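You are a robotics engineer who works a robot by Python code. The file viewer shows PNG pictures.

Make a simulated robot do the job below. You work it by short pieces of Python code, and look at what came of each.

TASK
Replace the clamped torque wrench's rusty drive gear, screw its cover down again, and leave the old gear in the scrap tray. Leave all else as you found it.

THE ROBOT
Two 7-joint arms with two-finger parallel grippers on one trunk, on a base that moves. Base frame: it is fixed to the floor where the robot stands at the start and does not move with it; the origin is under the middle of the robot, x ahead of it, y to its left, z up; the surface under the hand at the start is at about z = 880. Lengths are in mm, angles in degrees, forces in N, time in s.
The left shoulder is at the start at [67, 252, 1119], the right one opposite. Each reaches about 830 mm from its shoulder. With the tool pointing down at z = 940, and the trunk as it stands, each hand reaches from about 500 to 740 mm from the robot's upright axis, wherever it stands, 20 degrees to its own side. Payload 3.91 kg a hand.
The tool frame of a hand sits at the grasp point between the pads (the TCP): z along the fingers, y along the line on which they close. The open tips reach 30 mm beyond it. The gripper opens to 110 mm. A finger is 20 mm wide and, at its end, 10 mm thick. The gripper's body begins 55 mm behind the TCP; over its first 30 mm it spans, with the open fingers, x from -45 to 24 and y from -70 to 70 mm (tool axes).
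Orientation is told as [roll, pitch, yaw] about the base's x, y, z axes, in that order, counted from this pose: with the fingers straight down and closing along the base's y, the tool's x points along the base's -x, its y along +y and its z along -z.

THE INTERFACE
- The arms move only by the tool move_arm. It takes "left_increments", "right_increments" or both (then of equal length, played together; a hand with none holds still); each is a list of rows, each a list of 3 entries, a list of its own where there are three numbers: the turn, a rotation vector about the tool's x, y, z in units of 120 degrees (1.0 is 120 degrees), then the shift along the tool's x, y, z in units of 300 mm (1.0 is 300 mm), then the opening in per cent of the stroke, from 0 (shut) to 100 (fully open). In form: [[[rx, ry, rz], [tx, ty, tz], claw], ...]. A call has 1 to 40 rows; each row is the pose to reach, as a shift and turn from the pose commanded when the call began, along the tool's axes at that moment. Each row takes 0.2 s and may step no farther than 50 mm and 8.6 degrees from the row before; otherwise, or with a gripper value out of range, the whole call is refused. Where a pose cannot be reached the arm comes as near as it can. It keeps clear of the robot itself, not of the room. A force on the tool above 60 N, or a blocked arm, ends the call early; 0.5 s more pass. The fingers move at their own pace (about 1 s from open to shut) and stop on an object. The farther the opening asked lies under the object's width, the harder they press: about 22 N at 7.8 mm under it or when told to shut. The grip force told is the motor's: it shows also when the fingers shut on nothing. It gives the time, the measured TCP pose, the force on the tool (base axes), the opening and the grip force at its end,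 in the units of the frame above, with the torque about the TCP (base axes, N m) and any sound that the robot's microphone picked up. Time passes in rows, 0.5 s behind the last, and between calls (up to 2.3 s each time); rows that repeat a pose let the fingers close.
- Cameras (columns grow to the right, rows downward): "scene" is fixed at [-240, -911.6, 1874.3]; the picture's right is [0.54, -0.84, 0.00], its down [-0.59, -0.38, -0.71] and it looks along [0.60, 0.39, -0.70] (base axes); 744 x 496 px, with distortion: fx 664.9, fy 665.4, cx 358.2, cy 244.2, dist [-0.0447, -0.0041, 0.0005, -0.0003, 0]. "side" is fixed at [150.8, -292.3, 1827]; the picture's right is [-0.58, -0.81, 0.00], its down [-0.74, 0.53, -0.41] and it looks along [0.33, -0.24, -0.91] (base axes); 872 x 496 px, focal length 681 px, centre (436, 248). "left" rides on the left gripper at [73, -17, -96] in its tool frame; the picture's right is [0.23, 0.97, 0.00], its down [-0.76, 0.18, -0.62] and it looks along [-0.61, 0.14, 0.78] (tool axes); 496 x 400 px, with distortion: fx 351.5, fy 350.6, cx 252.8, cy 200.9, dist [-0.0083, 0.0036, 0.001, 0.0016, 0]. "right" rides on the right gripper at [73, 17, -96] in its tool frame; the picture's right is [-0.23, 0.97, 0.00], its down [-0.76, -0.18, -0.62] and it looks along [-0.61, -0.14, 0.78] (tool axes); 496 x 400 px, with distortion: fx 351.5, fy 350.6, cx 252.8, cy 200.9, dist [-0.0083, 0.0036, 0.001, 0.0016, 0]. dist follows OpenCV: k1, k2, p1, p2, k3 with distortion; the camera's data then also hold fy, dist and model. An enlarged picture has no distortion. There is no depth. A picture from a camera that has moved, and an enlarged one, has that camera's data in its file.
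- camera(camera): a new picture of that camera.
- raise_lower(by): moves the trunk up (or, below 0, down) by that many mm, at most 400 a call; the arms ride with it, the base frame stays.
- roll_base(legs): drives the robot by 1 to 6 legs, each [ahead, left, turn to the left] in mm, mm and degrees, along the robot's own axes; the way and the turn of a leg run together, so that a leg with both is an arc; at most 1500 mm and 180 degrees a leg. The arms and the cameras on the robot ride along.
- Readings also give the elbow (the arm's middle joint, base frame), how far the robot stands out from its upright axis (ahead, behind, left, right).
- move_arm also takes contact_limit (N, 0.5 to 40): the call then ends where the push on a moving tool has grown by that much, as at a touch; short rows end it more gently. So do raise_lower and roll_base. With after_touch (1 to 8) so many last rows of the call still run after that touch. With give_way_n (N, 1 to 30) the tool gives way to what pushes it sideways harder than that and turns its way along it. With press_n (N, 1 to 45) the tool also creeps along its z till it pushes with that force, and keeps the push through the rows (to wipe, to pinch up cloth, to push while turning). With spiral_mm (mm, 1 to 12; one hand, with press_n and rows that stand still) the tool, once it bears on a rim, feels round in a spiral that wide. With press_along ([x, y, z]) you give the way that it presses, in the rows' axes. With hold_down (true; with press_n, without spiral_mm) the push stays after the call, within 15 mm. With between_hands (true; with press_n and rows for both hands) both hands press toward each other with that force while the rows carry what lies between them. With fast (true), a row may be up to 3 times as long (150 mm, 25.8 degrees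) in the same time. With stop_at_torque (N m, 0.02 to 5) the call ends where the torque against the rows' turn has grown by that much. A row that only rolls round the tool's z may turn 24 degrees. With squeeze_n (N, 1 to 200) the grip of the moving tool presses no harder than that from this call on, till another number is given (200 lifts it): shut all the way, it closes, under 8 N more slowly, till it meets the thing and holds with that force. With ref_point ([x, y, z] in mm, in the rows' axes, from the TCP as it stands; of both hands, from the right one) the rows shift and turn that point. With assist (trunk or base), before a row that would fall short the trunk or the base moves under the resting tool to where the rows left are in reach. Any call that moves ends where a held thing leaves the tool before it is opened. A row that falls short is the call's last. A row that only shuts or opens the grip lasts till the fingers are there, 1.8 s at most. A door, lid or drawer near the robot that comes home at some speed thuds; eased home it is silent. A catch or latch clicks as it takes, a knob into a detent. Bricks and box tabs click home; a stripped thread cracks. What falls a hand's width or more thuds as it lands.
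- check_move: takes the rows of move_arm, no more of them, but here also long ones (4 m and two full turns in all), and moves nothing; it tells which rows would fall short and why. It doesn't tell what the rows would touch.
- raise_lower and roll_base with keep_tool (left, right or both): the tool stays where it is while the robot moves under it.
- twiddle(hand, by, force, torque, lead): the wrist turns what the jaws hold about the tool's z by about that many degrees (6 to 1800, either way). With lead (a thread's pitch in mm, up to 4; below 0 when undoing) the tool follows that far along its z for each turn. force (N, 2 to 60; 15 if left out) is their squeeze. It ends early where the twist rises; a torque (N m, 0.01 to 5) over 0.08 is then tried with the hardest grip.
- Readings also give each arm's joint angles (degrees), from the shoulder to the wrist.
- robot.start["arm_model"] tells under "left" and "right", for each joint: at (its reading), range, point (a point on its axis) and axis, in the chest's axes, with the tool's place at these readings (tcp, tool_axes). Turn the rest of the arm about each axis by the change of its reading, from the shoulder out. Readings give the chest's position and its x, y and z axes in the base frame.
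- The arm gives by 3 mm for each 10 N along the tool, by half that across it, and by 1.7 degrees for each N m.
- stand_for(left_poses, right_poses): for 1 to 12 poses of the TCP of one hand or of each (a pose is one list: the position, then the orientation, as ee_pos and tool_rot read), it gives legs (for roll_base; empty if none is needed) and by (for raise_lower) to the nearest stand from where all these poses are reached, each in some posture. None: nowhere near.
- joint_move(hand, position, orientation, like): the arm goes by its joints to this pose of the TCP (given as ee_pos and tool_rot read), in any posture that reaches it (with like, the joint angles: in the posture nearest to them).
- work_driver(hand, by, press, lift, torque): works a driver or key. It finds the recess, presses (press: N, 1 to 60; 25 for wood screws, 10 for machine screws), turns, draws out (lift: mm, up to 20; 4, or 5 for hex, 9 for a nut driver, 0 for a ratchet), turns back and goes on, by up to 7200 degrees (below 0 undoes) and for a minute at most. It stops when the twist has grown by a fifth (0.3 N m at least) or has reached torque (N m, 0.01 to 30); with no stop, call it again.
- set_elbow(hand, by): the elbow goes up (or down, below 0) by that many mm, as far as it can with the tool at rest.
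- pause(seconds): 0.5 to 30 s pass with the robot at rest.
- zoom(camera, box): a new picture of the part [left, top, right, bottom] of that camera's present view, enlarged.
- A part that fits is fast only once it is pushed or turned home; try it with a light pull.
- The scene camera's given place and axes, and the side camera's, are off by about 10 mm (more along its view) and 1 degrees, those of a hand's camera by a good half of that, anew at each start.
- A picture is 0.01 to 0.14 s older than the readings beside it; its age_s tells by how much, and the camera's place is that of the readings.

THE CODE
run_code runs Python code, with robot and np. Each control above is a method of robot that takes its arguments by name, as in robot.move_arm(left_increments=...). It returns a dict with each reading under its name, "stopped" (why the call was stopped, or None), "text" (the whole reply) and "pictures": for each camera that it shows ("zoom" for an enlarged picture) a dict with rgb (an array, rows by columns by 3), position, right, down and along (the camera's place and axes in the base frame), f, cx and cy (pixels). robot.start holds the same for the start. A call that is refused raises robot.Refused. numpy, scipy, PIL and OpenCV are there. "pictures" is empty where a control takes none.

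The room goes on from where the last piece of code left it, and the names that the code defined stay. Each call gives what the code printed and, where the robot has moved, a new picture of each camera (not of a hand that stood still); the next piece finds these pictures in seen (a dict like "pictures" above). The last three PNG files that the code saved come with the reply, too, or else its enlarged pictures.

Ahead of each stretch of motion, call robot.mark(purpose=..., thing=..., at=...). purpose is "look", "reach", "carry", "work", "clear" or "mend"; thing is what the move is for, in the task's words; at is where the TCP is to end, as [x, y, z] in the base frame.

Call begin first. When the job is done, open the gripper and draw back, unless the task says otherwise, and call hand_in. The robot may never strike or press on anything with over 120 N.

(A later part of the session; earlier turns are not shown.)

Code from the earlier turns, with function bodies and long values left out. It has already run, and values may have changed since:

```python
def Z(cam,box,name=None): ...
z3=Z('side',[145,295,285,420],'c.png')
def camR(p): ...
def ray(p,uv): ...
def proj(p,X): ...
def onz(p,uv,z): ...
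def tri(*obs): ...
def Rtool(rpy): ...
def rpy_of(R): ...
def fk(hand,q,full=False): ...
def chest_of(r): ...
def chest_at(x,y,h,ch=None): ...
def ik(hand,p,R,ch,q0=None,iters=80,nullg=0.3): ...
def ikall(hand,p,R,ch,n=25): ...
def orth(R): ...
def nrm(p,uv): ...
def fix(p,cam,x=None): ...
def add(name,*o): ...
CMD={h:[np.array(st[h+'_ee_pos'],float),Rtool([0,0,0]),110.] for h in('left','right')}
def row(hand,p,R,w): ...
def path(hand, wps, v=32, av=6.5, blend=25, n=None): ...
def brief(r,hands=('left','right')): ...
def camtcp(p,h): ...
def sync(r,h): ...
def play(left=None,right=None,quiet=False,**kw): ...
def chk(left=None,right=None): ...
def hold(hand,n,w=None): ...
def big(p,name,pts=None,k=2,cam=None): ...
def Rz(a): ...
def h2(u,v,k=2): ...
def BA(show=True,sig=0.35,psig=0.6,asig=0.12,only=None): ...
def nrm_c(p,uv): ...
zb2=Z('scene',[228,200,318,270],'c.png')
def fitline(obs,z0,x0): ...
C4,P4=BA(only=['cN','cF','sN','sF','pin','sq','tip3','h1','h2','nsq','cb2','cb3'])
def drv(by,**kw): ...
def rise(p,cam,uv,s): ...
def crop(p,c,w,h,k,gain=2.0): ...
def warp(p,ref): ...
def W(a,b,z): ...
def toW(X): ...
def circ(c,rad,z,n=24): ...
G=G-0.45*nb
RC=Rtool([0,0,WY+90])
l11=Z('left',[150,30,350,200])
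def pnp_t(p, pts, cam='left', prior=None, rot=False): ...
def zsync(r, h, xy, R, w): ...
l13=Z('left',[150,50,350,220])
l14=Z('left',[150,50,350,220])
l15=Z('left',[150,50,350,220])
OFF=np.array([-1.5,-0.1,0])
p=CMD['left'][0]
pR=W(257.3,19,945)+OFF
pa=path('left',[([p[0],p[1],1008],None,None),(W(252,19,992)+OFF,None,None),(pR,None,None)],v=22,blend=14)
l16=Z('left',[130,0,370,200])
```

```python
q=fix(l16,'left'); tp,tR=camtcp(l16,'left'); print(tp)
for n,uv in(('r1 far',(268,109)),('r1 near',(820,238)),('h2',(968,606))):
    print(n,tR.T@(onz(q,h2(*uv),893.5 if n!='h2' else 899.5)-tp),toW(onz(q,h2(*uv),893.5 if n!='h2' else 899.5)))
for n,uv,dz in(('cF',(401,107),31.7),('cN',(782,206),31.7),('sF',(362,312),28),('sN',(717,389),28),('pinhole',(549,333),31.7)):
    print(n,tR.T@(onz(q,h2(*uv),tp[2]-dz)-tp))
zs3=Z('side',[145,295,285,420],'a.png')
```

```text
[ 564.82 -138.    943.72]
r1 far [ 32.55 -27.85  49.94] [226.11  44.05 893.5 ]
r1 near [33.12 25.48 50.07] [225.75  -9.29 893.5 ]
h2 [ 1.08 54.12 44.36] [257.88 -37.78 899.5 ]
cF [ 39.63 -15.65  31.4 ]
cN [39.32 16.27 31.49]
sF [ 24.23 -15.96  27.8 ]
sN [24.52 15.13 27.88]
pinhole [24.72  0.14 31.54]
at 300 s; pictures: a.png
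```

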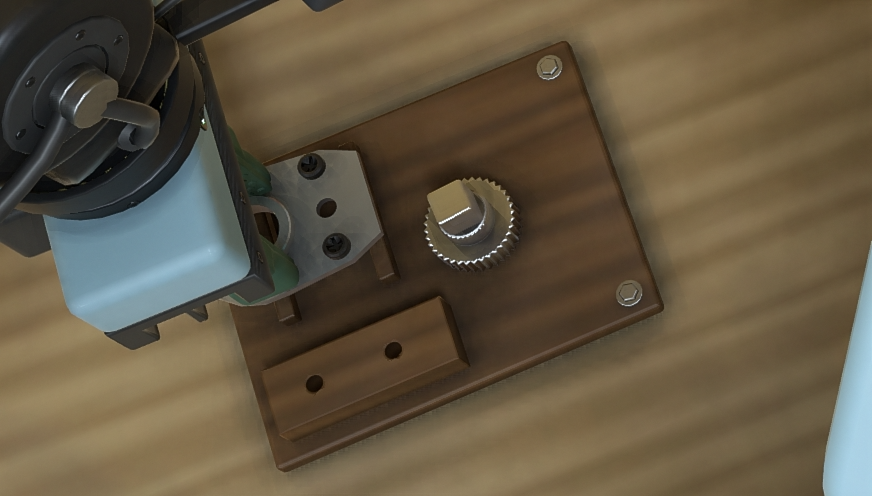

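```python
p=CMD['left'][0]+RC@np.array([-0.3,-1.0,0]); z0=p[2]
pa=[(np.array([p[0],p[1],z0-dz]),RC,0) for dz in(4,8.5,12,13.5,14.5,15.5,16.5,17.5,18.5)]
r=play(left=pa,contact_limit=2)
if r['stopped']: zsync(r,'left',p,RC,0)
l17=Z('left',[130,0,370,200]); big(l17,'a.png'); c16=Z('scene',[225,190,315,270],'b.png')
q=fix(l11,'left'); A=onz(q,h2(413,632),952);B=onz(q,h2(556,657),952); print('old square yaw',np.degrees(np.arctan2(*(A-B)[1::-1])))
```

```text
left pos [566.6, -138.8, 929.6] rot [0.0, -0.2, 78.1] F [-0.5, 0.8, 0.2] T [0.03, -0.02, -0.02] w 25.7 g 22.0 q [116.6, 57.2, -91.7, 107.8, -91.1, 88.2, -35.1]
   cmd [ 566.6 -138.8  929.6] [ 0.  -0.2 78.1] 
stopped: stopped in row 8 (left hand): the force on the tool changed by as much as was asked; the commanded pose now lies on the row's line, as far along as the tool got | t 301.6 | ["left joints allow a turn about the tool's z of: [130.0, -200.0]", "stopped in row 8 (left hand): the force on the tool changed by as much as was asked; the commanded pose now lies on the row's line, as far along as the tool got"]
z 929.0687991118216 929.6
old square yaw -10.87200944197749
at 302 s; pictures: scene, left, side, a.png, b.png
```

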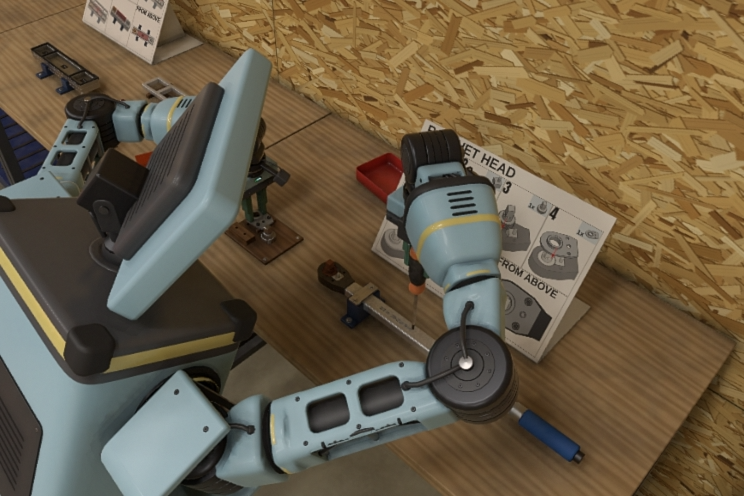

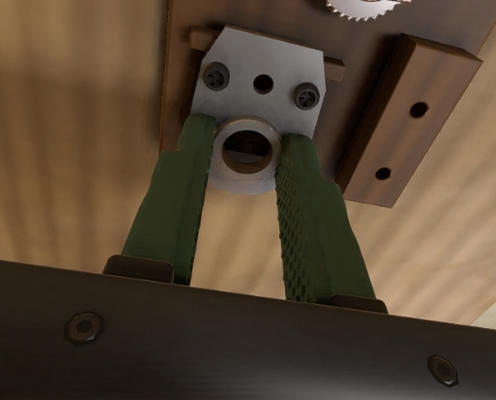

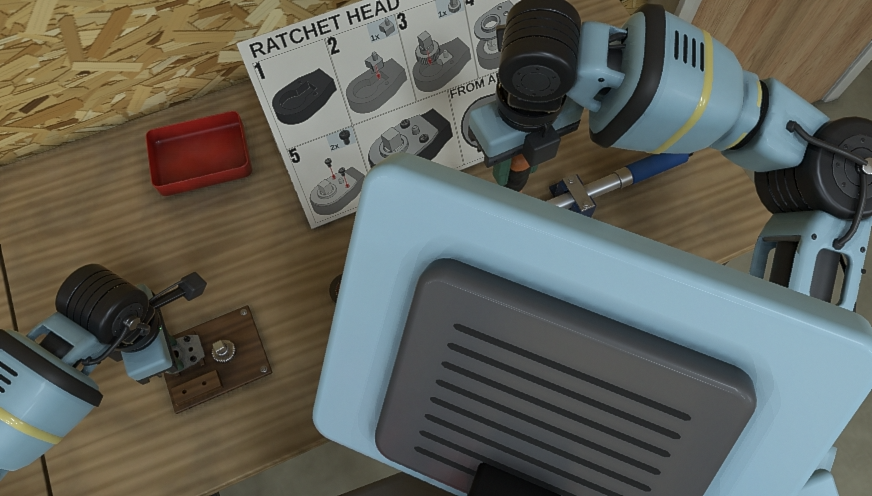

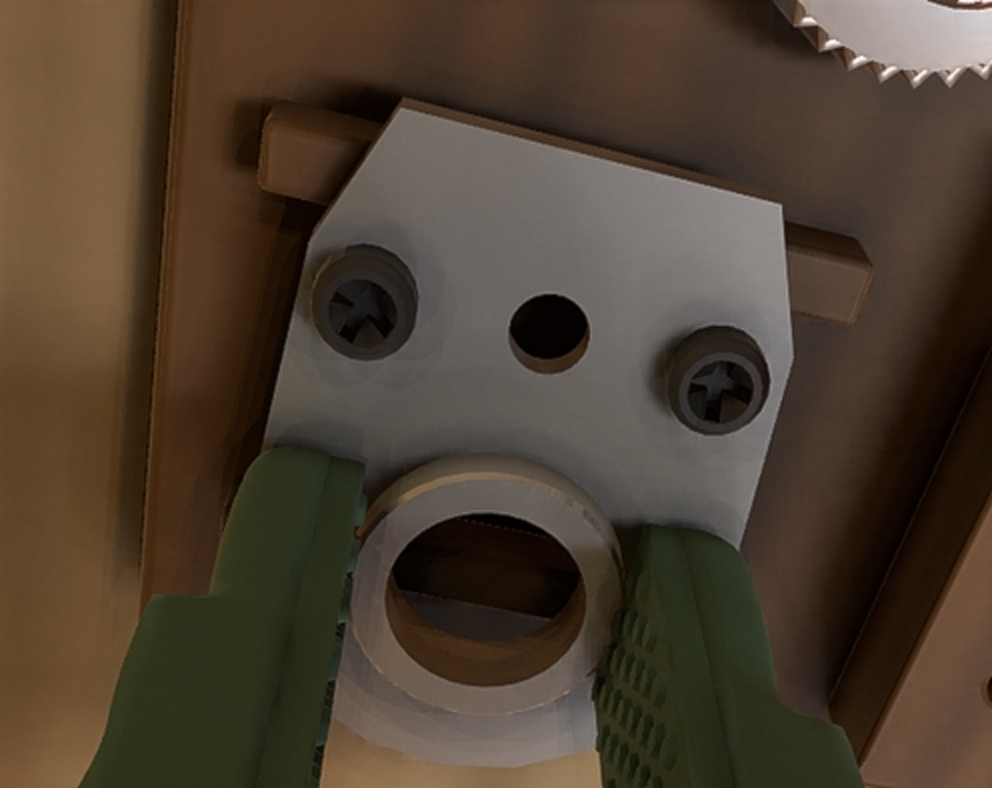

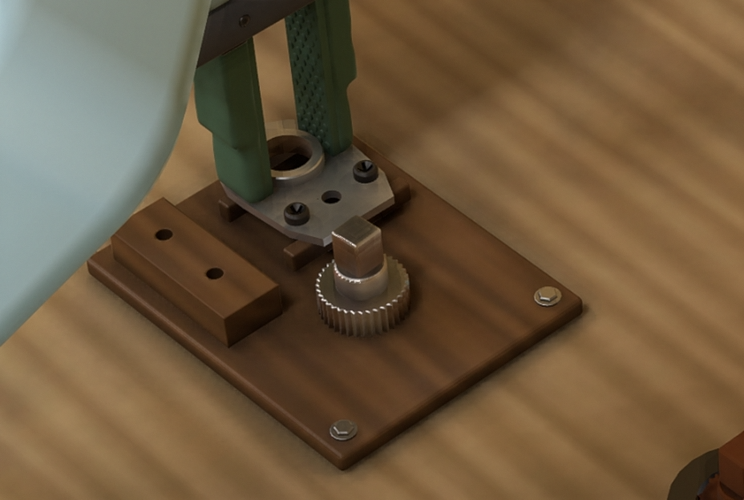

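```python
COVER_REST=CMD['left'][0].copy()
t1=Z('side',[135,100,265,205],'a.png'); t2=Z('scene',[345,140,425,215],'b.png')
CH=chest_of(r); print(CH[0])
for pit in(-20,-25,-30,-35):
  for yw in(-11,-30):
    q,e,ea,m=ik('left',[805,-300,925],Rtool([0,pit,yw]),CH,q0=[118,9,-92,41,-96,59,-140]); print(pit,yw,q.round(0),round(e),round(m))
  q,e,ea,m=ik('left',W(0,-12,970),Rtool([0,pit,-11]),CH,q0=[122,19,-91,95,-85,70,-100]); print('  head',q.round(0),round(e),round(m))
```

```text
[  58.8 -303.9 1142.4]
-20 -11 [ 115.    9.  -92.   28.  -97.   69. -154.] 0 18
-20 -30 [ 114.   11.  -89.   28.  -93.   68. -172.] 0 0
  head [ 128.   20.  -99.  111. -102.   84.  -83.] 0 31
-25 -11 [ 115.   15.  -95.   41. -101.   64. -145.] 0 27
-25 -30 [ 114.   17.  -91.   40.  -95.   62. -170.] 0 2
  head [ 129.   20. -100.  114. -107.   84.  -79.] 0 30
-30 -11 [ 116.   19.  -97.   49. -106.   60. -138.] 0 34
-30 -30 [ 114.   22.  -93.   49.  -97.   56. -164.] 0 8
  head [ 129.   19. -102.  117. -113.   85.  -75.] 0 27
-35 -11 [ 116.   21.  -99.   56. -111.   56. -131.] 0 41
-35 -30 [ 115.   25.  -96.   55. -100.   50. -158.] 0 14
  head [ 130.   18. -104.  119. -118.   85.  -71.] 0 25
at 302 s; pictures: a.png, b.png
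```

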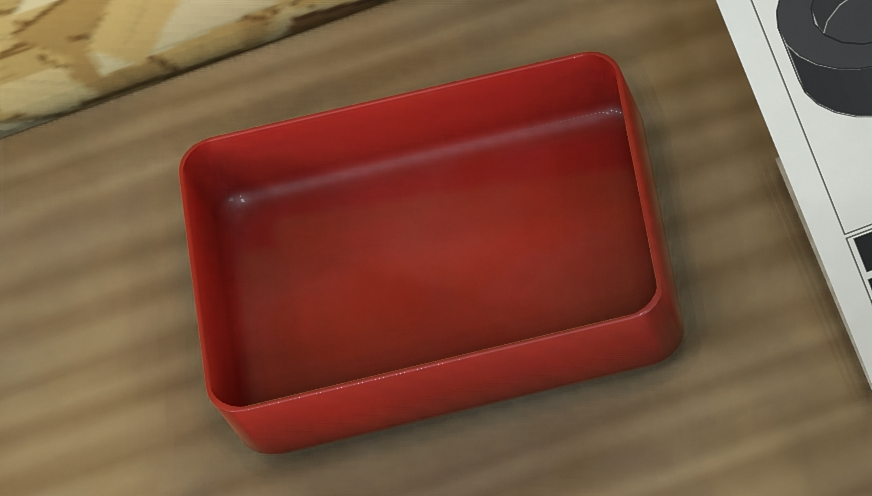

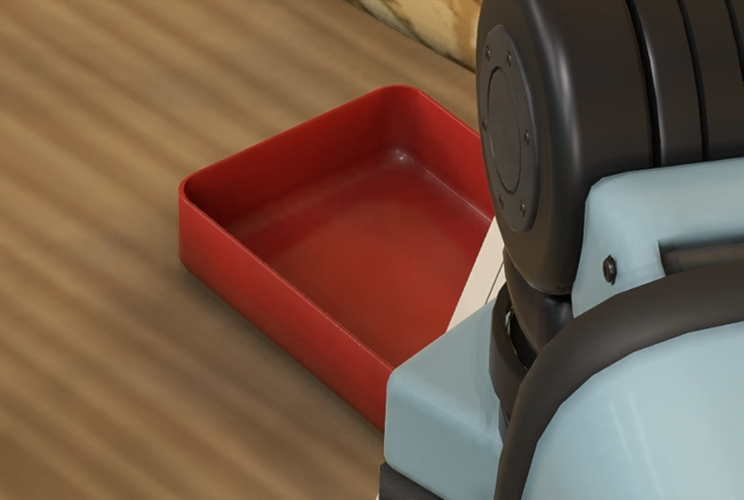

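```python
X,e=tri((fix(t1,'side'),(215,402)),(fix(t2,'scene'),(180,186))); print('near-left rim',X,e)
X2,e=tri((fix(t1,'side'),(186,150)),(fix(t2,'scene'),(398,86))); print('far-left rim',X2,e)
zr=(X[2]+X2[2])/2
TR=[onz(fix(t1,'side'),uv,zr) for uv in((210,413),(179,145),(615,46),(660,308))]; print(np.array(TR),np.mean(TR,0))
RG=Rtool([0,-25,-11]); 
gp=W(0,0,947)+OFF; pG=gp-RG[:,2]*(31.7-5); print(pG)
p=CMD['left'][0]
robot.mark(purpose='clear',thing='cover',at=list(p+[0,0,40]))
pa=[(p,RC,34)]; CMD['left'][2]=34
pa+=path('left',[(p+[0,0,42],None,None),(pG+[4,22,42],RG,28),(pG+[0,0,20],None,26)],v=26,av=7,blend=16)
print(len(pa)); chk(left=pa)
print([round((x[0]+x[1]@[10,0,31.7])[2]) for x in pa])
```

```text
near-left rim [ 821.92 -240.47  910.36] [1.09 1.09]
far-left rim [ 914.16 -276.16  912.28] [1.48 1.48]
[[ 819.68 -237.79  911.32]
 [ 919.99 -275.67  911.32]
 [ 868.59 -414.75  911.32]
 [ 768.21 -375.72  911.32]] [ 844.12 -325.98  911.32]
[ 483.82 -385.71  971.2 ]
19
every row is in reach
[898, 907, 929, 941, 944, 947, 950, 953, 956, 959, 962, 965, 968, 971, 974, 977, 977, 965, 958]
at 302 s; pictures: scene, side
```

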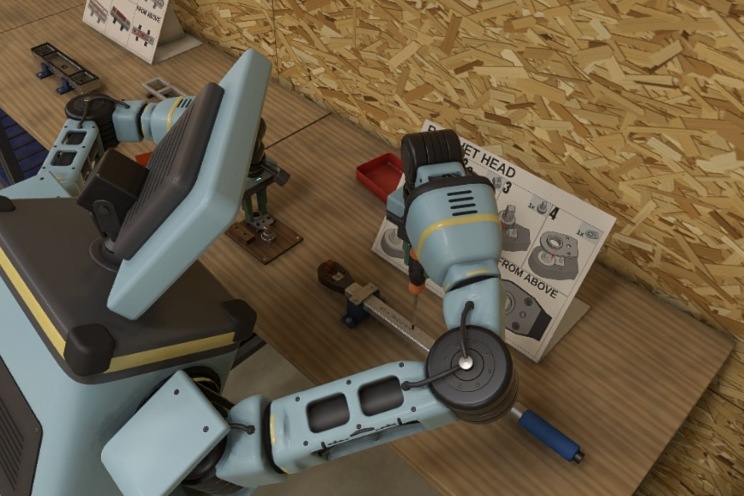

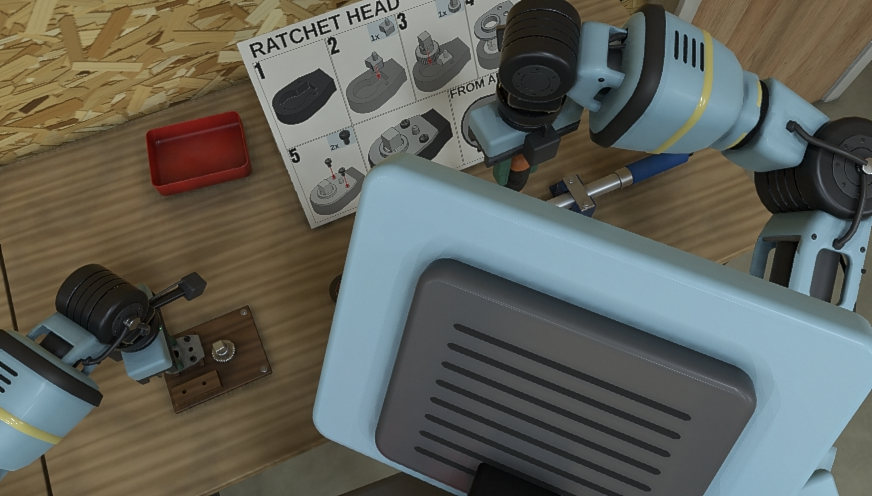

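```python
r=play(left=pa[:3],quiet=True) if False else None
robot.mark(purpose='reach',thing='rusty drive gear',at=list(pG))
r=play(left=pa)
l18=Z('left',[150,30,350,200]); c17=Z('scene',[305,240,385,305],'b.png')
pts=circ(G,15,929)+[W(a,b,952) for a in(-6.35,6.35) for b in(-6.35,6.35)]+[P4['pin'],W(-24,15.5,929.2),W(-24,-15.5,929.2)]
big(l18,'a.png',pts,cam='left'); zs4=Z('side',[145,295,285,420],'c.png')
```

```text
left pos [483.8, -383.6, 993.0] rot [0.2, -24.9, -11.1] F [0.2, -0.4, -0.1] T [-0.02, 0.0, 0.04] w 26.3 g 0.1 q [125.2, 20.4, -93.5, 113.9, -107.8, 90.2, -81.3]
   cmd [ 483.82 -385.71  991.2 ] [  0. -25. -11.] 
stopped: None | t 306.0 | ["left joints allow a turn about the tool's z of: [90.0, -260.0]"]
at 306 s; pictures: scene, left, side, b.png, a.png, c.png
```

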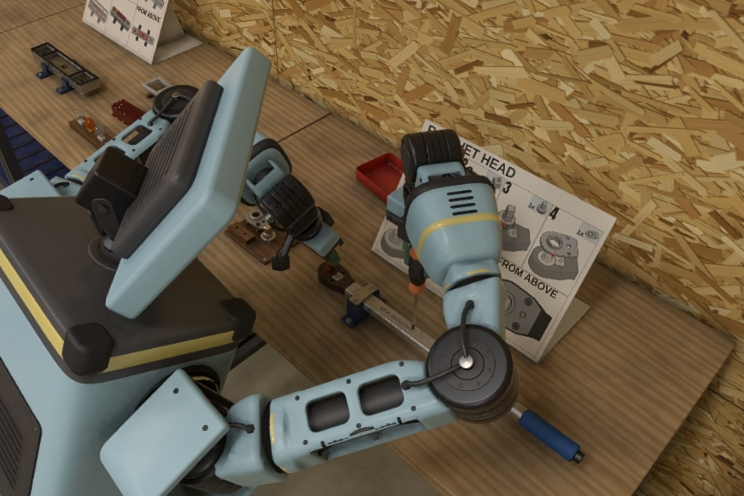

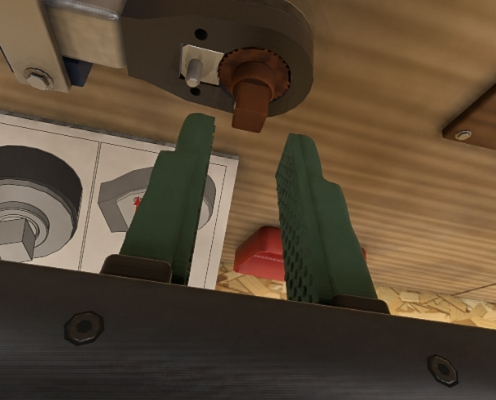

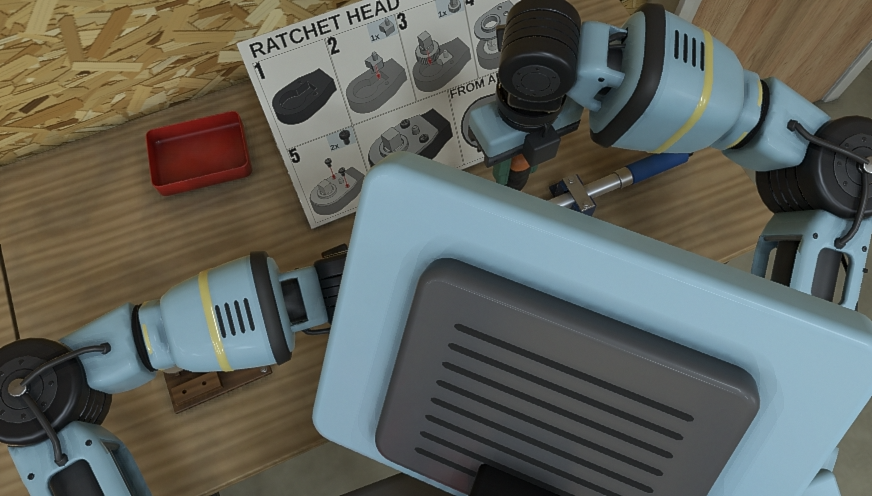

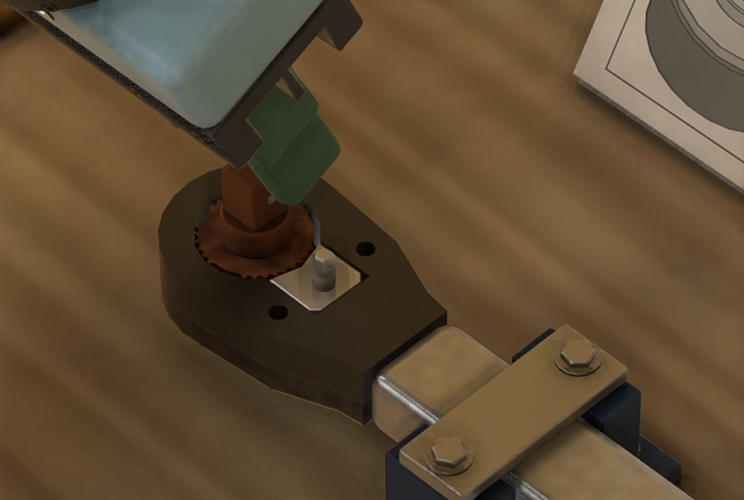

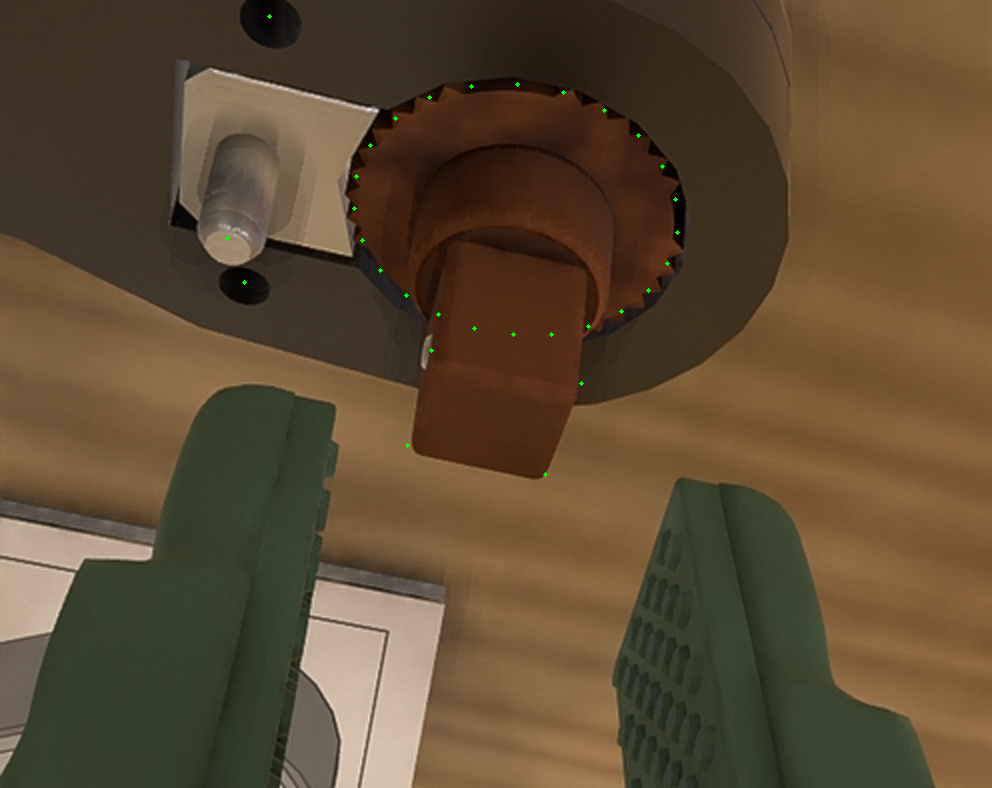

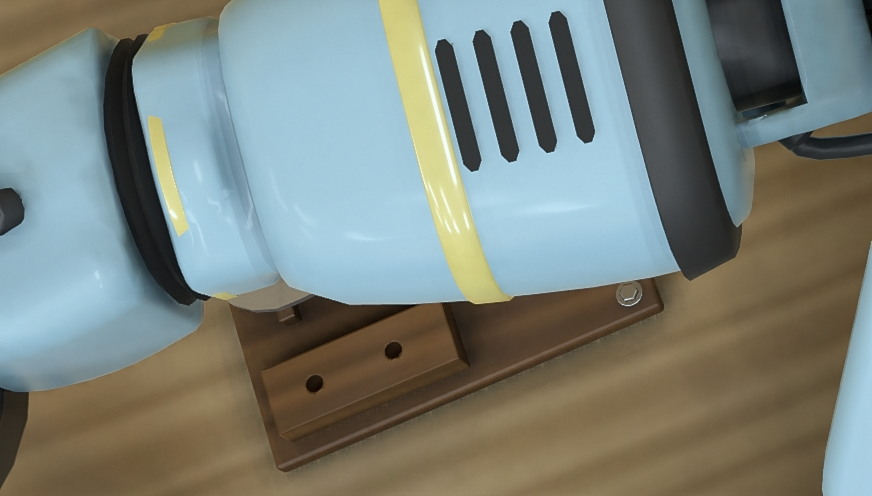

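```python
HN=W(-24,-15.5,929.2); HF=W(-24,15.5,929.2)
pts=[(P4['pin'],h2(227,247)),(HN,h2(270,21)),(HF,h2(244,286)),(W(0,0,952),h2(494,419))]
v,e=pnp_t(l18,pts,prior=[5,5,1],rot=True); tp,tR=camtcp(l18,'left'); print(v,e,tp)
want=W(0,0,947)+v[:3]-tR[:,2]*(31.7-5); dlt=want-tp; print('move',dlt)
p=CMD['left'][0]; pG=p+dlt
pa=[(p+dlt*[f1_,f1_,f],RG,w) for f1_,f,w in((.6,.25,23),(1,.6,20),(1,.9,20),(1,1,20))]+[(pG,RG,0)]*2
r=play(left=pa)
l19=Z('left',[150,50,350,220]); big(l19,'a.png')
robot.mark(purpose='carry',thing='rusty drive gear',at=list(pG+[0,0,18]))
r=play(left=[(pG+[0,0,dz],RG,0) for dz in(1.5,4,8,13,18)],contact_limit=7)
l20=Z('left',[150,30,350,200]); big(l20,'b.png'); c18=Z('scene',[305,240,385,305],'c.png')
```

```text
[-0.03  0.19  0.66  0.26] [ 0.35 -1.47 -0.23  0.1   0.76  0.63 -0.75  0.74] [ 484.39 -384.73  992.61]
move [  0.87  -0.77 -20.75]
left pos [485.0, -384.2, 970.2] rot [0.1, -24.9, -11.2] F [0.5, -0.8, -0.1] T [-0.01, -0.01, 0.02] w 12.0 g 21.6 q [123.2, 20.2, -95.3, 113.7, -110.5, 88.8, -80.6]
   cmd [ 484.69 -386.47  970.45] [  0. -25. -11.] 
stopped: None | t 307.8 | ["left joints allow a turn about the tool's z of: [90.0, -260.0]"]
left pos [484.0, -385.3, 989.1] rot [0.1, -24.9, -11.2] F [-0.1, 0.1, -0.9] T [-0.03, 0.01, 0.01] w 12.0 g 21.9 q [124.8, 20.4, -93.6, 113.7, -108.2, 90.1, -81.4]
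   cmd [ 484.69 -386.47  988.45] [  0. -25. -11.] 
stopped: None | t 309.2 | ["left joints allow a turn about the tool's z of: [90.0, -260.0]"]
at 309 s; pictures: scene, left, side, a.png, b.png, c.png
```

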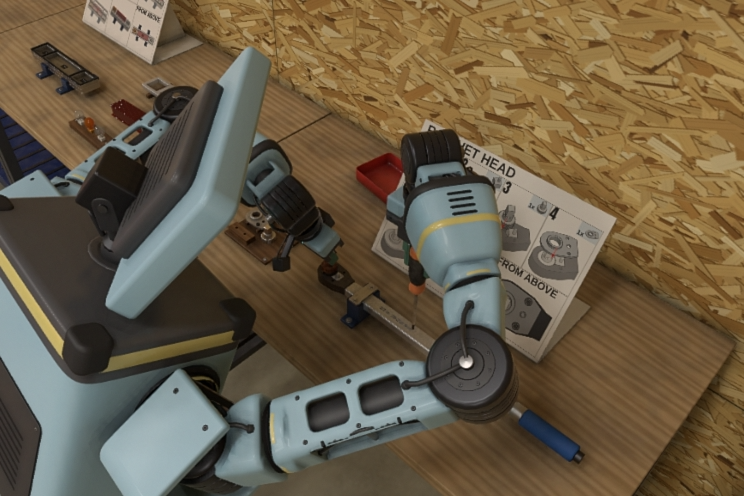

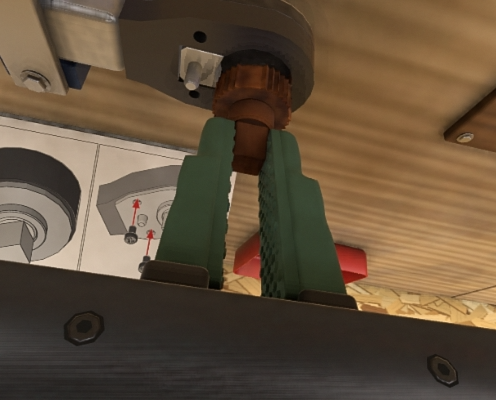

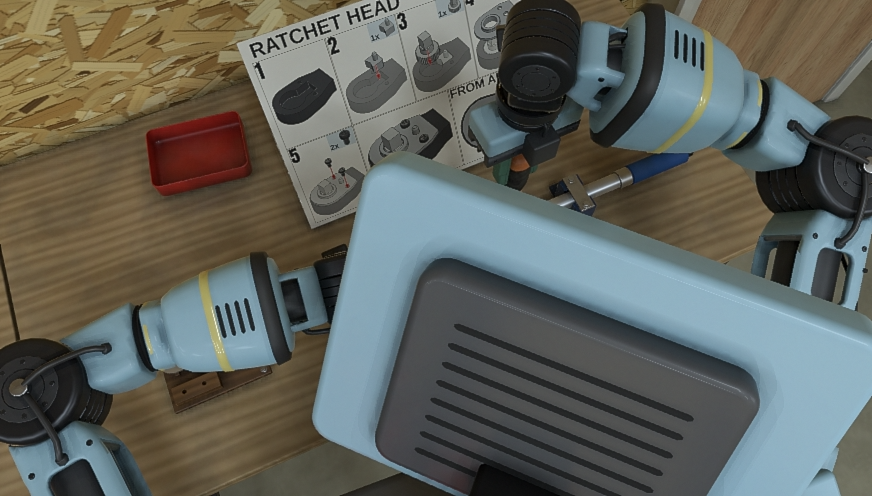

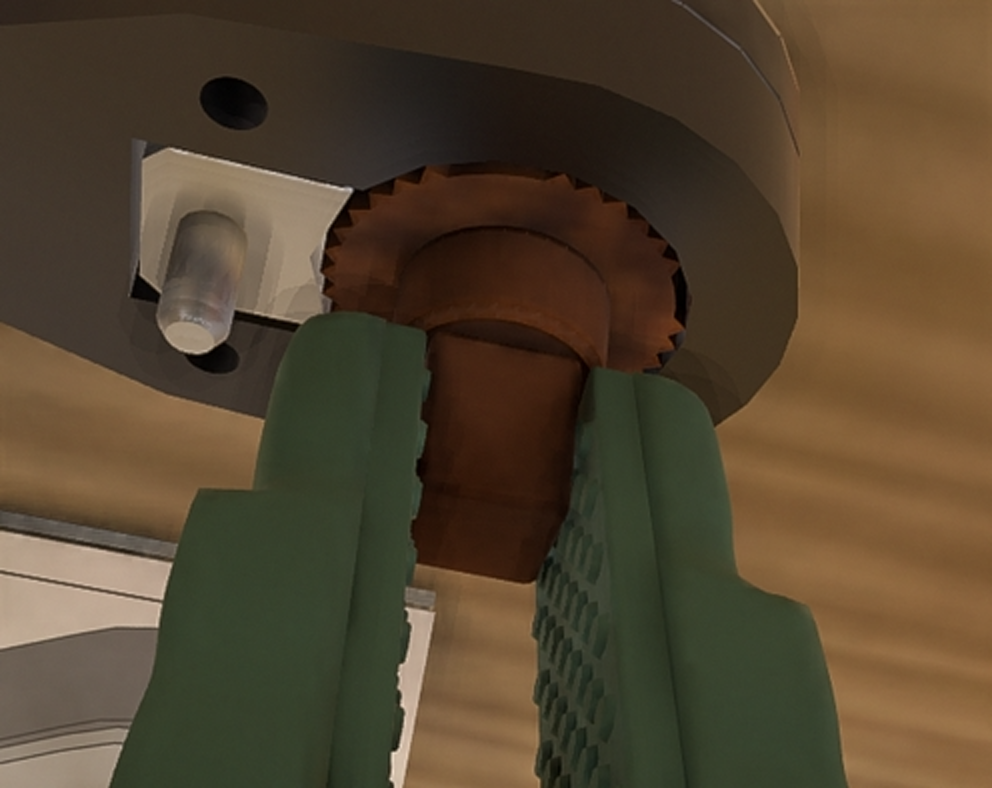

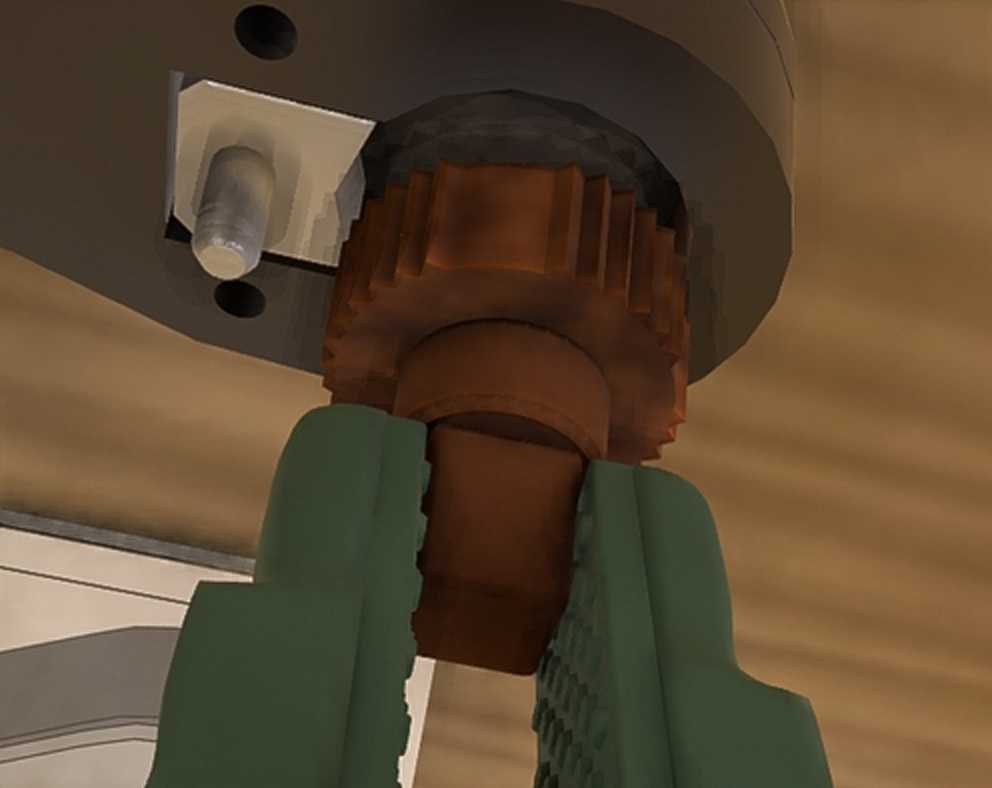

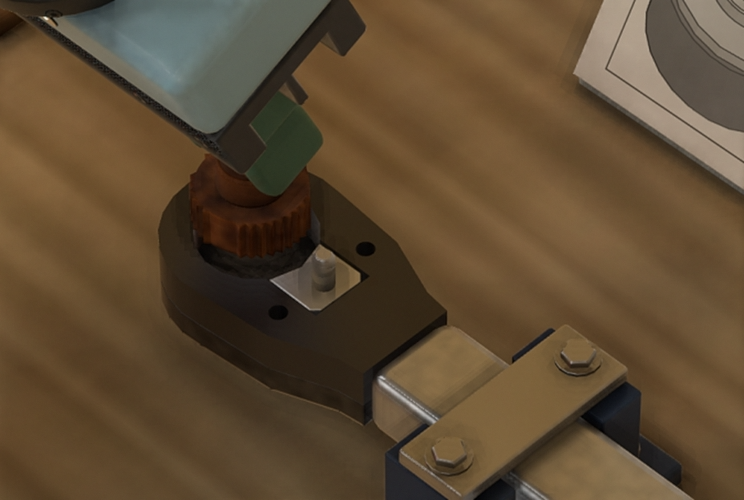

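```python
p=CMD['left'][0]; pT=np.array([820,-297,944.])
robot.mark(purpose='carry',thing='rusty drive gear',at=[820,-297,935])
pa=path('left',[(p+[3,6,18],None,None),([590,-288,1005],None,None),([815,-296,992],None,None),(pT,None,None)],v=28,blend=20)
chk(left=pa+[(pT-[0,0,12],RG,0)])
print([x[0].round(0).tolist() for x in pa])
r=play(left=pa)
pa=[(pT-[0,0,dz],RG,0) for dz in(3,5.5,7.5,9,10.5,12,13.5)]
r=play(left=pa,contact_limit=2)
if r['stopped']: zsync(r,'left',pT,RG,0)
t3=Z('side',[135,100,265,205],'a.png'); c19=Z('scene',[305,245,375,300],'b.png')
```

```text
every row is in reach
[[486.0, -383.0, 998.0], [500.0, -369.0, 1006.0], [521.0, -351.0, 1006.0], [541.0, -332.0, 1006.0], [562.0, -314.0, 1005.0], [583.0, -296.0, 1005.0], [607.0, -289.0, 1004.0], [634.0, -290.0, 1002.0], [662.0, -291.0, 1001.0], [689.0, -292.0, 999.0], [717.0, -293.0, 998.0], [745.0, -293.0, 996.0], [772.0, -294.0, 994.0], [799.0, -295.0, 992.0], [815.0, -296.0, 979.0], [819.0, -297.0, 954.0], [820.0, -297.0, 944.0]]
left pos [821.3, -296.1, 946.5] rot [0.2, -24.9, -11.3] F [0.3, 0.5, -1.0] T [-0.01, 0.01, 0.01] w 12.0 g 21.9 q [115.7, 10.6, -90.6, 30.0, -101.1, 66.0, -153.2]
   cmd [ 820. -297.  944.] [  0. -25. -11.] 
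stopped: None | t 313.2 | ["left joints allow a turn about the tool's z of: [20.0, -320.0]"]
left pos [819.6, -296.6, 936.3] rot [0.1, -24.9, -11.2] F [-1.1, 0.0, 0.2] T [0.0, 0.03, 0.0] w 12.0 g 21.8 q [114.9, 10.9, -90.8, 30.6, -101.4, 65.2, -152.6]
   cmd [ 819.6 -296.6  936.3] [  0.1 -24.9 -11.2] 
stopped: stopped in row 6 (left hand): the force on the tool changed by as much as was asked; the commanded pose now lies on the row's line, as far along as the tool got | t 314.8 | ["left joints allow a turn about the tool's z of: [20.0, -320.0]", "stopped in row 6 (left hand): the force on the tool changed by as much as was asked; the commanded pose now lies on the row's line, as far along as the tool got"]
z 936.2364433019604 936.3
at 315 s; pictures: scene, left, side, a.png, b.png
```

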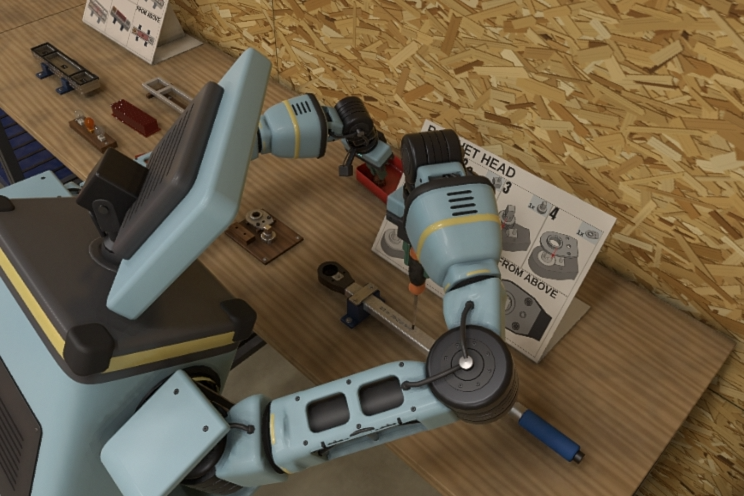

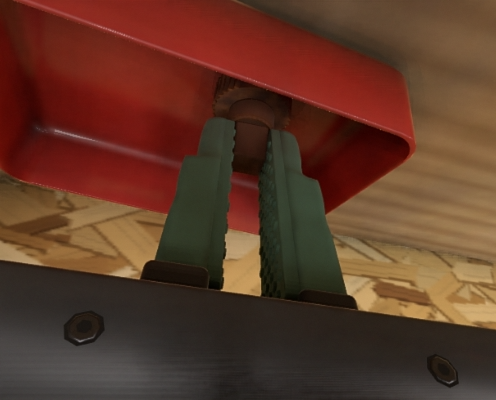

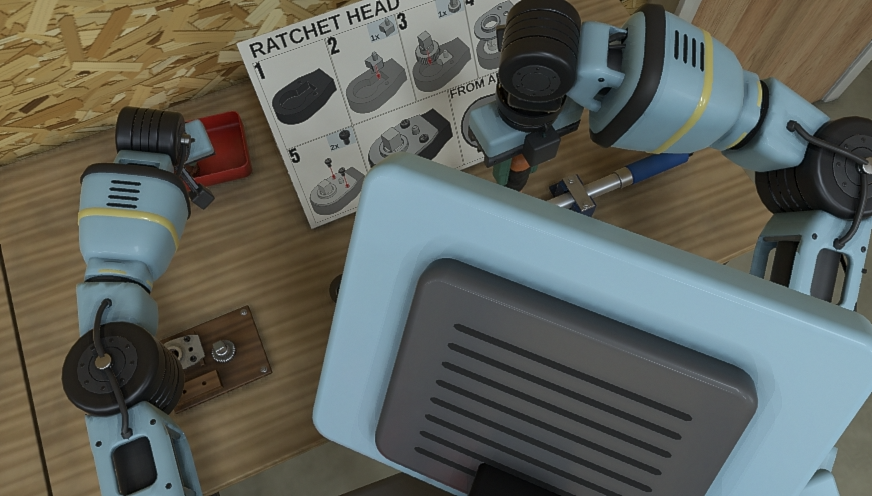

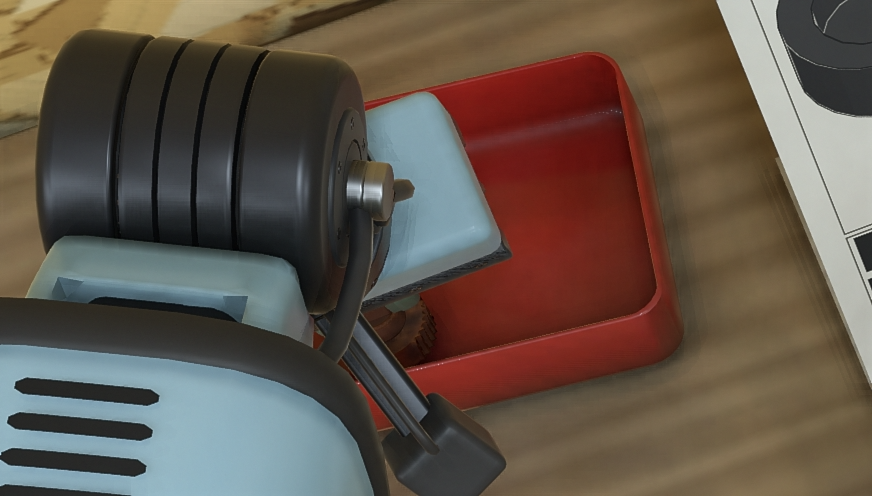

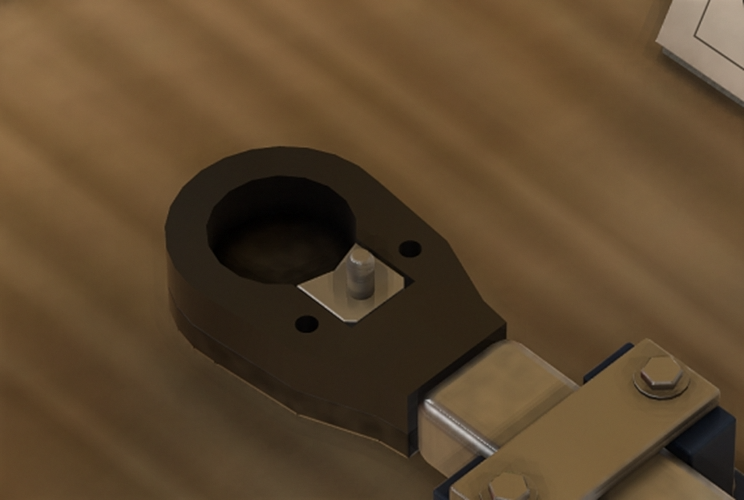

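```python
NG=P4['nsq'].copy()
for pic,cam,cs in((z3,'side',[(426,196),(460,180),(472,206),(437,222)]),(zb2,'scene',[(333,174),(361,192),(333,210),(306,192)])):
    Xs=np.array([onz(fix(pic,cam),c,NG[2]) for c in cs]); ed=np.roll(Xs,-1,0)-Xs
    print([(round((np.degrees(np.arctan2(e[1],e[0]))+45)%90-45,1),round(np.linalg.norm(e),1)) for e in ed])
RN=Rtool([0,0,-12])
p=CMD['left'][0]; pN=np.array([NG[0],NG[1],NG[2]+31.7+8])+OFF*0.5
robot.mark(purpose='clear',thing='rusty drive gear',at=list(p+[-20,4,50]))
pa=[(p,RG,26)]; CMD['left'][2]=26
pb=path('left',[(p+[-18,3,52],None,None),(pN+[14,-4,30],RN,26),(pN,None,None)],v=28,blend=18)
print([x[0].round(0).tolist() for x in pb])
r=play(left=pa,quiet=True)
robot.mark(purpose='reach',thing='new drive gear',at=list(pN-[0,0,21]))
r=play(left=pb)
l21=Z('left',[150,30,350,200]); t4=Z('side',[135,100,265,205],'b.png')
big(l21,'a.png',circ(NG,15.5,NG[2]-23.5)+[NG+Rz(-12)@[a,b,0] for a in(-6.35,6.35) for b in(-6.35,6.35)],cam='left')
```

```text
[(np.float64(-8.6), np.float64(12.4)), (np.float64(-6.0), np.float64(10.7)), (np.float64(-9.4), np.float64(12.7)), (np.float64(-7.3), np.float64(10.5))]
[(np.float64(-8.1), np.float64(12.0)), (np.float64(-10.9), np.float64(10.9)), (np.float64(-8.8), np.float64(11.7)), (np.float64(-9.5), np.float64(10.8))]
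[[817.0, -296.0, 946.0], [809.0, -295.0, 969.0], [795.0, -291.0, 986.0], [772.0, -283.0, 989.0], [747.0, -275.0, 989.0], [722.0, -266.0, 989.0], [697.0, -257.0, 990.0], [672.0, -249.0, 990.0], [648.0, -240.0, 990.0], [623.0, -231.0, 991.0], [598.0, -223.0, 991.0], [573.0, -214.0, 991.0], [551.0, -206.0, 987.0], [537.0, -202.0, 971.0], [533.0, -201.0, 962.0]]
left pos [532.7, -201.4, 961.5] rot [0.1, 0.0, -12.0] F [-0.2, 0.3, 0.9] T [0.01, 0.01, -0.01] w 25.9 g 0.0 q [118.5, 49.6, -89.8, 111.5, -88.4, 91.2, -113.9]
   cmd [ 533.19 -201.07  961.56] [  0.   0. -12.] 
stopped: None | t 318.8 | ["left joints allow a turn about the tool's z of: [50.0, -280.0]"]
at 319 s; pictures: scene, left, side, b.png, a.png
```

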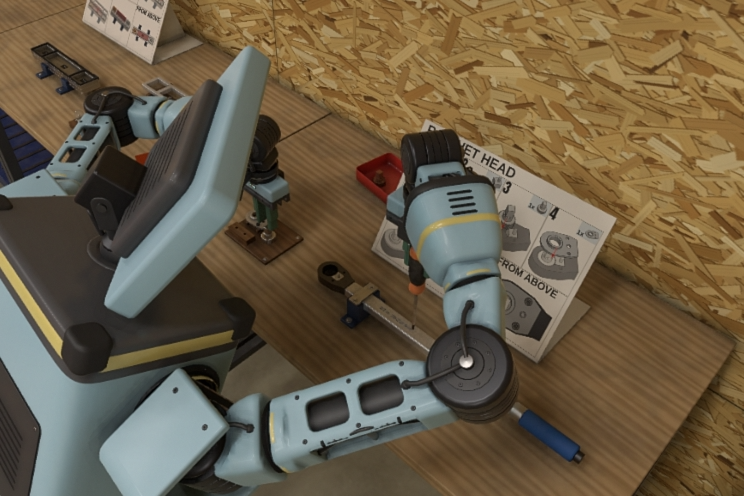

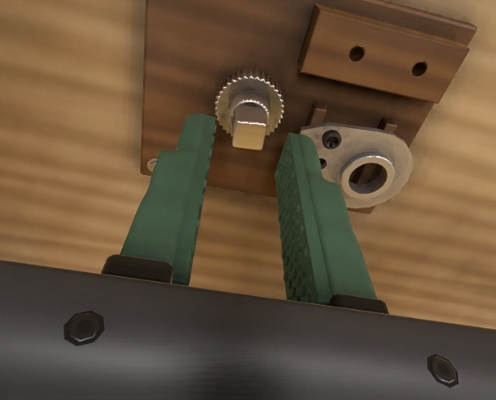

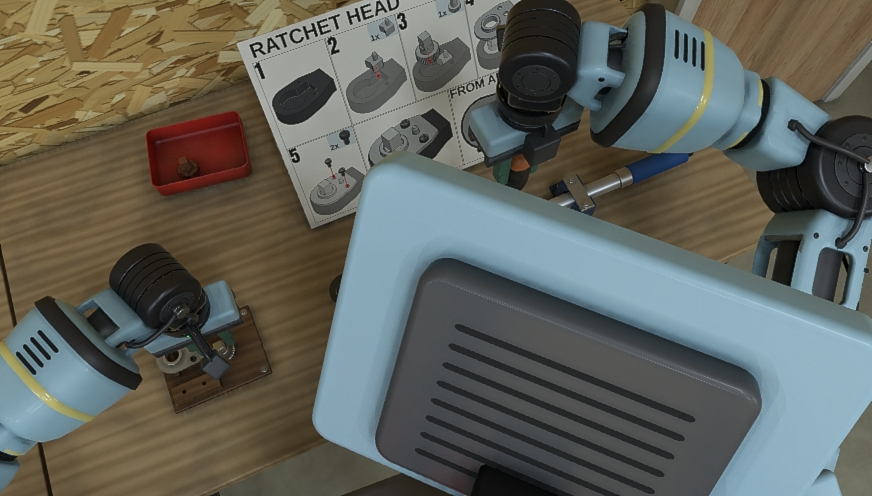

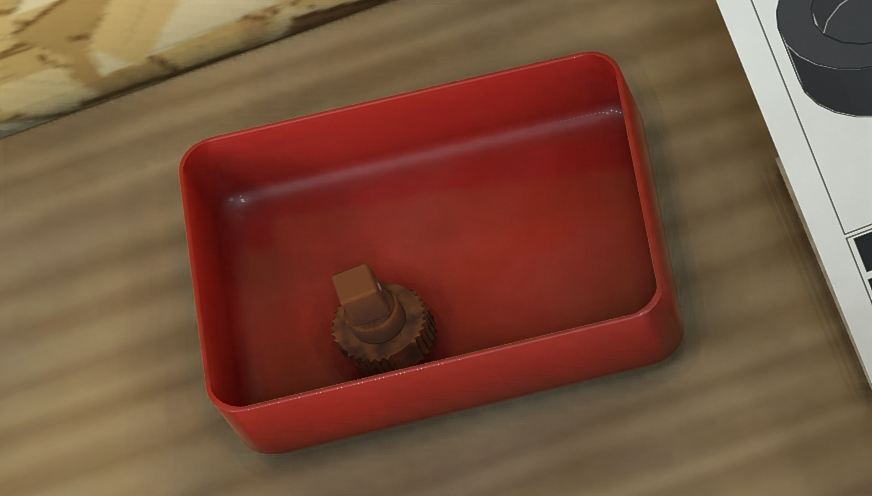

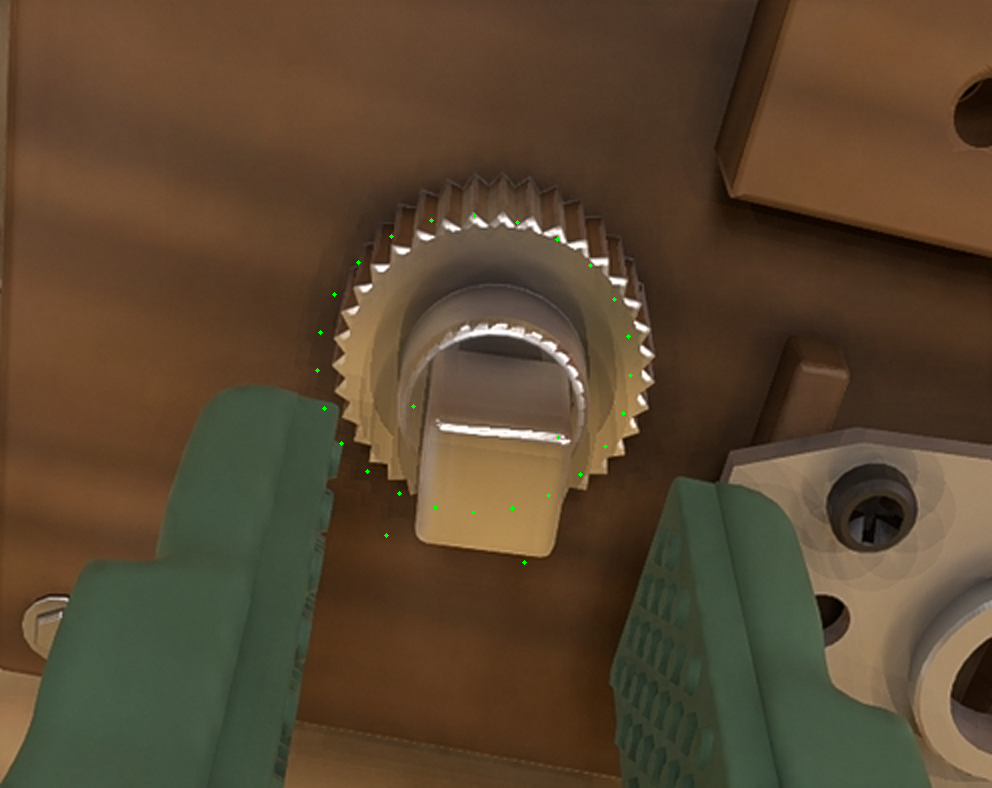

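```python
q=fix(l21,'left'); tp,tR=camtcp(l21,'left')
cs=[(431,420),(574,437),(552,559),(413,543)]
Xs=np.array([onz(q,h2(*c),NG[2]) for c in cs]); ed=np.roll(Xs,-1,0)-Xs
ya=[(np.degrees(np.arctan2(e[1],e[0]))+45)%90-45 for e in ed]; print(np.round(ya,1),np.linalg.norm(ed,axis=1),tp,rpy_of(tR))
c=Xs.mean(0); print('sq in tool',tR.T@(c-tp),'h1',onz(q,h2(988,112),899.7),P4['h1'])
dy=(ya[0]+ya[2])/2-rpy_of(tR)[2]; print('dyaw',dy)
RN2=Rtool([0,0,-12+dy])
dlt=c+[0,0,31.7-13]-tp; print(dlt)
p=CMD['left'][0]; pN2=p+dlt
pa=[(p+dlt*[f1_,f1_,f],RN2,w) for f1_,f,w in((.6,.25,23),(1,.6,20),(1,.9,20),(1,1,20))]+[(pN2,RN2,0)]*2
r=play(left=pa)
l22=Z('left',[150,50,350,220]); big(l22,'a.png'); c20=Z('scene',[235,200,305,265],'b.png')
```

```text
[-6.5 -7.  -6.7 -8.4] [12.31 12.14 12.61 12.1 ] [ 533.91 -199.87  962.12] [  0.27  -0.11 -12.01]
sq in tool [-0.21  0.7  40.26] h1 [ 508.09 -155.53  899.7 ] [ 507.58 -157.41  899.77]
dyaw 5.449042983345569
[  0.47   0.81 -21.55]
left pos [532.2, -200.0, 940.8] rot [0.1, 0.0, -6.5] F [-0.4, -0.4, -0.1] T [0.01, 0.03, -0.02] w 11.9 g 22.0 q [117.7, 49.8, -92.1, 111.6, -90.1, 88.5, -108.6]
   cmd [ 533.65 -200.27  940.01] [ 0.    0.   -6.55] 
stopped: None | t 320.6 | ["left joints allow a turn about the tool's z of: [60.0, -280.0]"]
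at 321 s; pictures: scene, left, side, a.png, b.png
```

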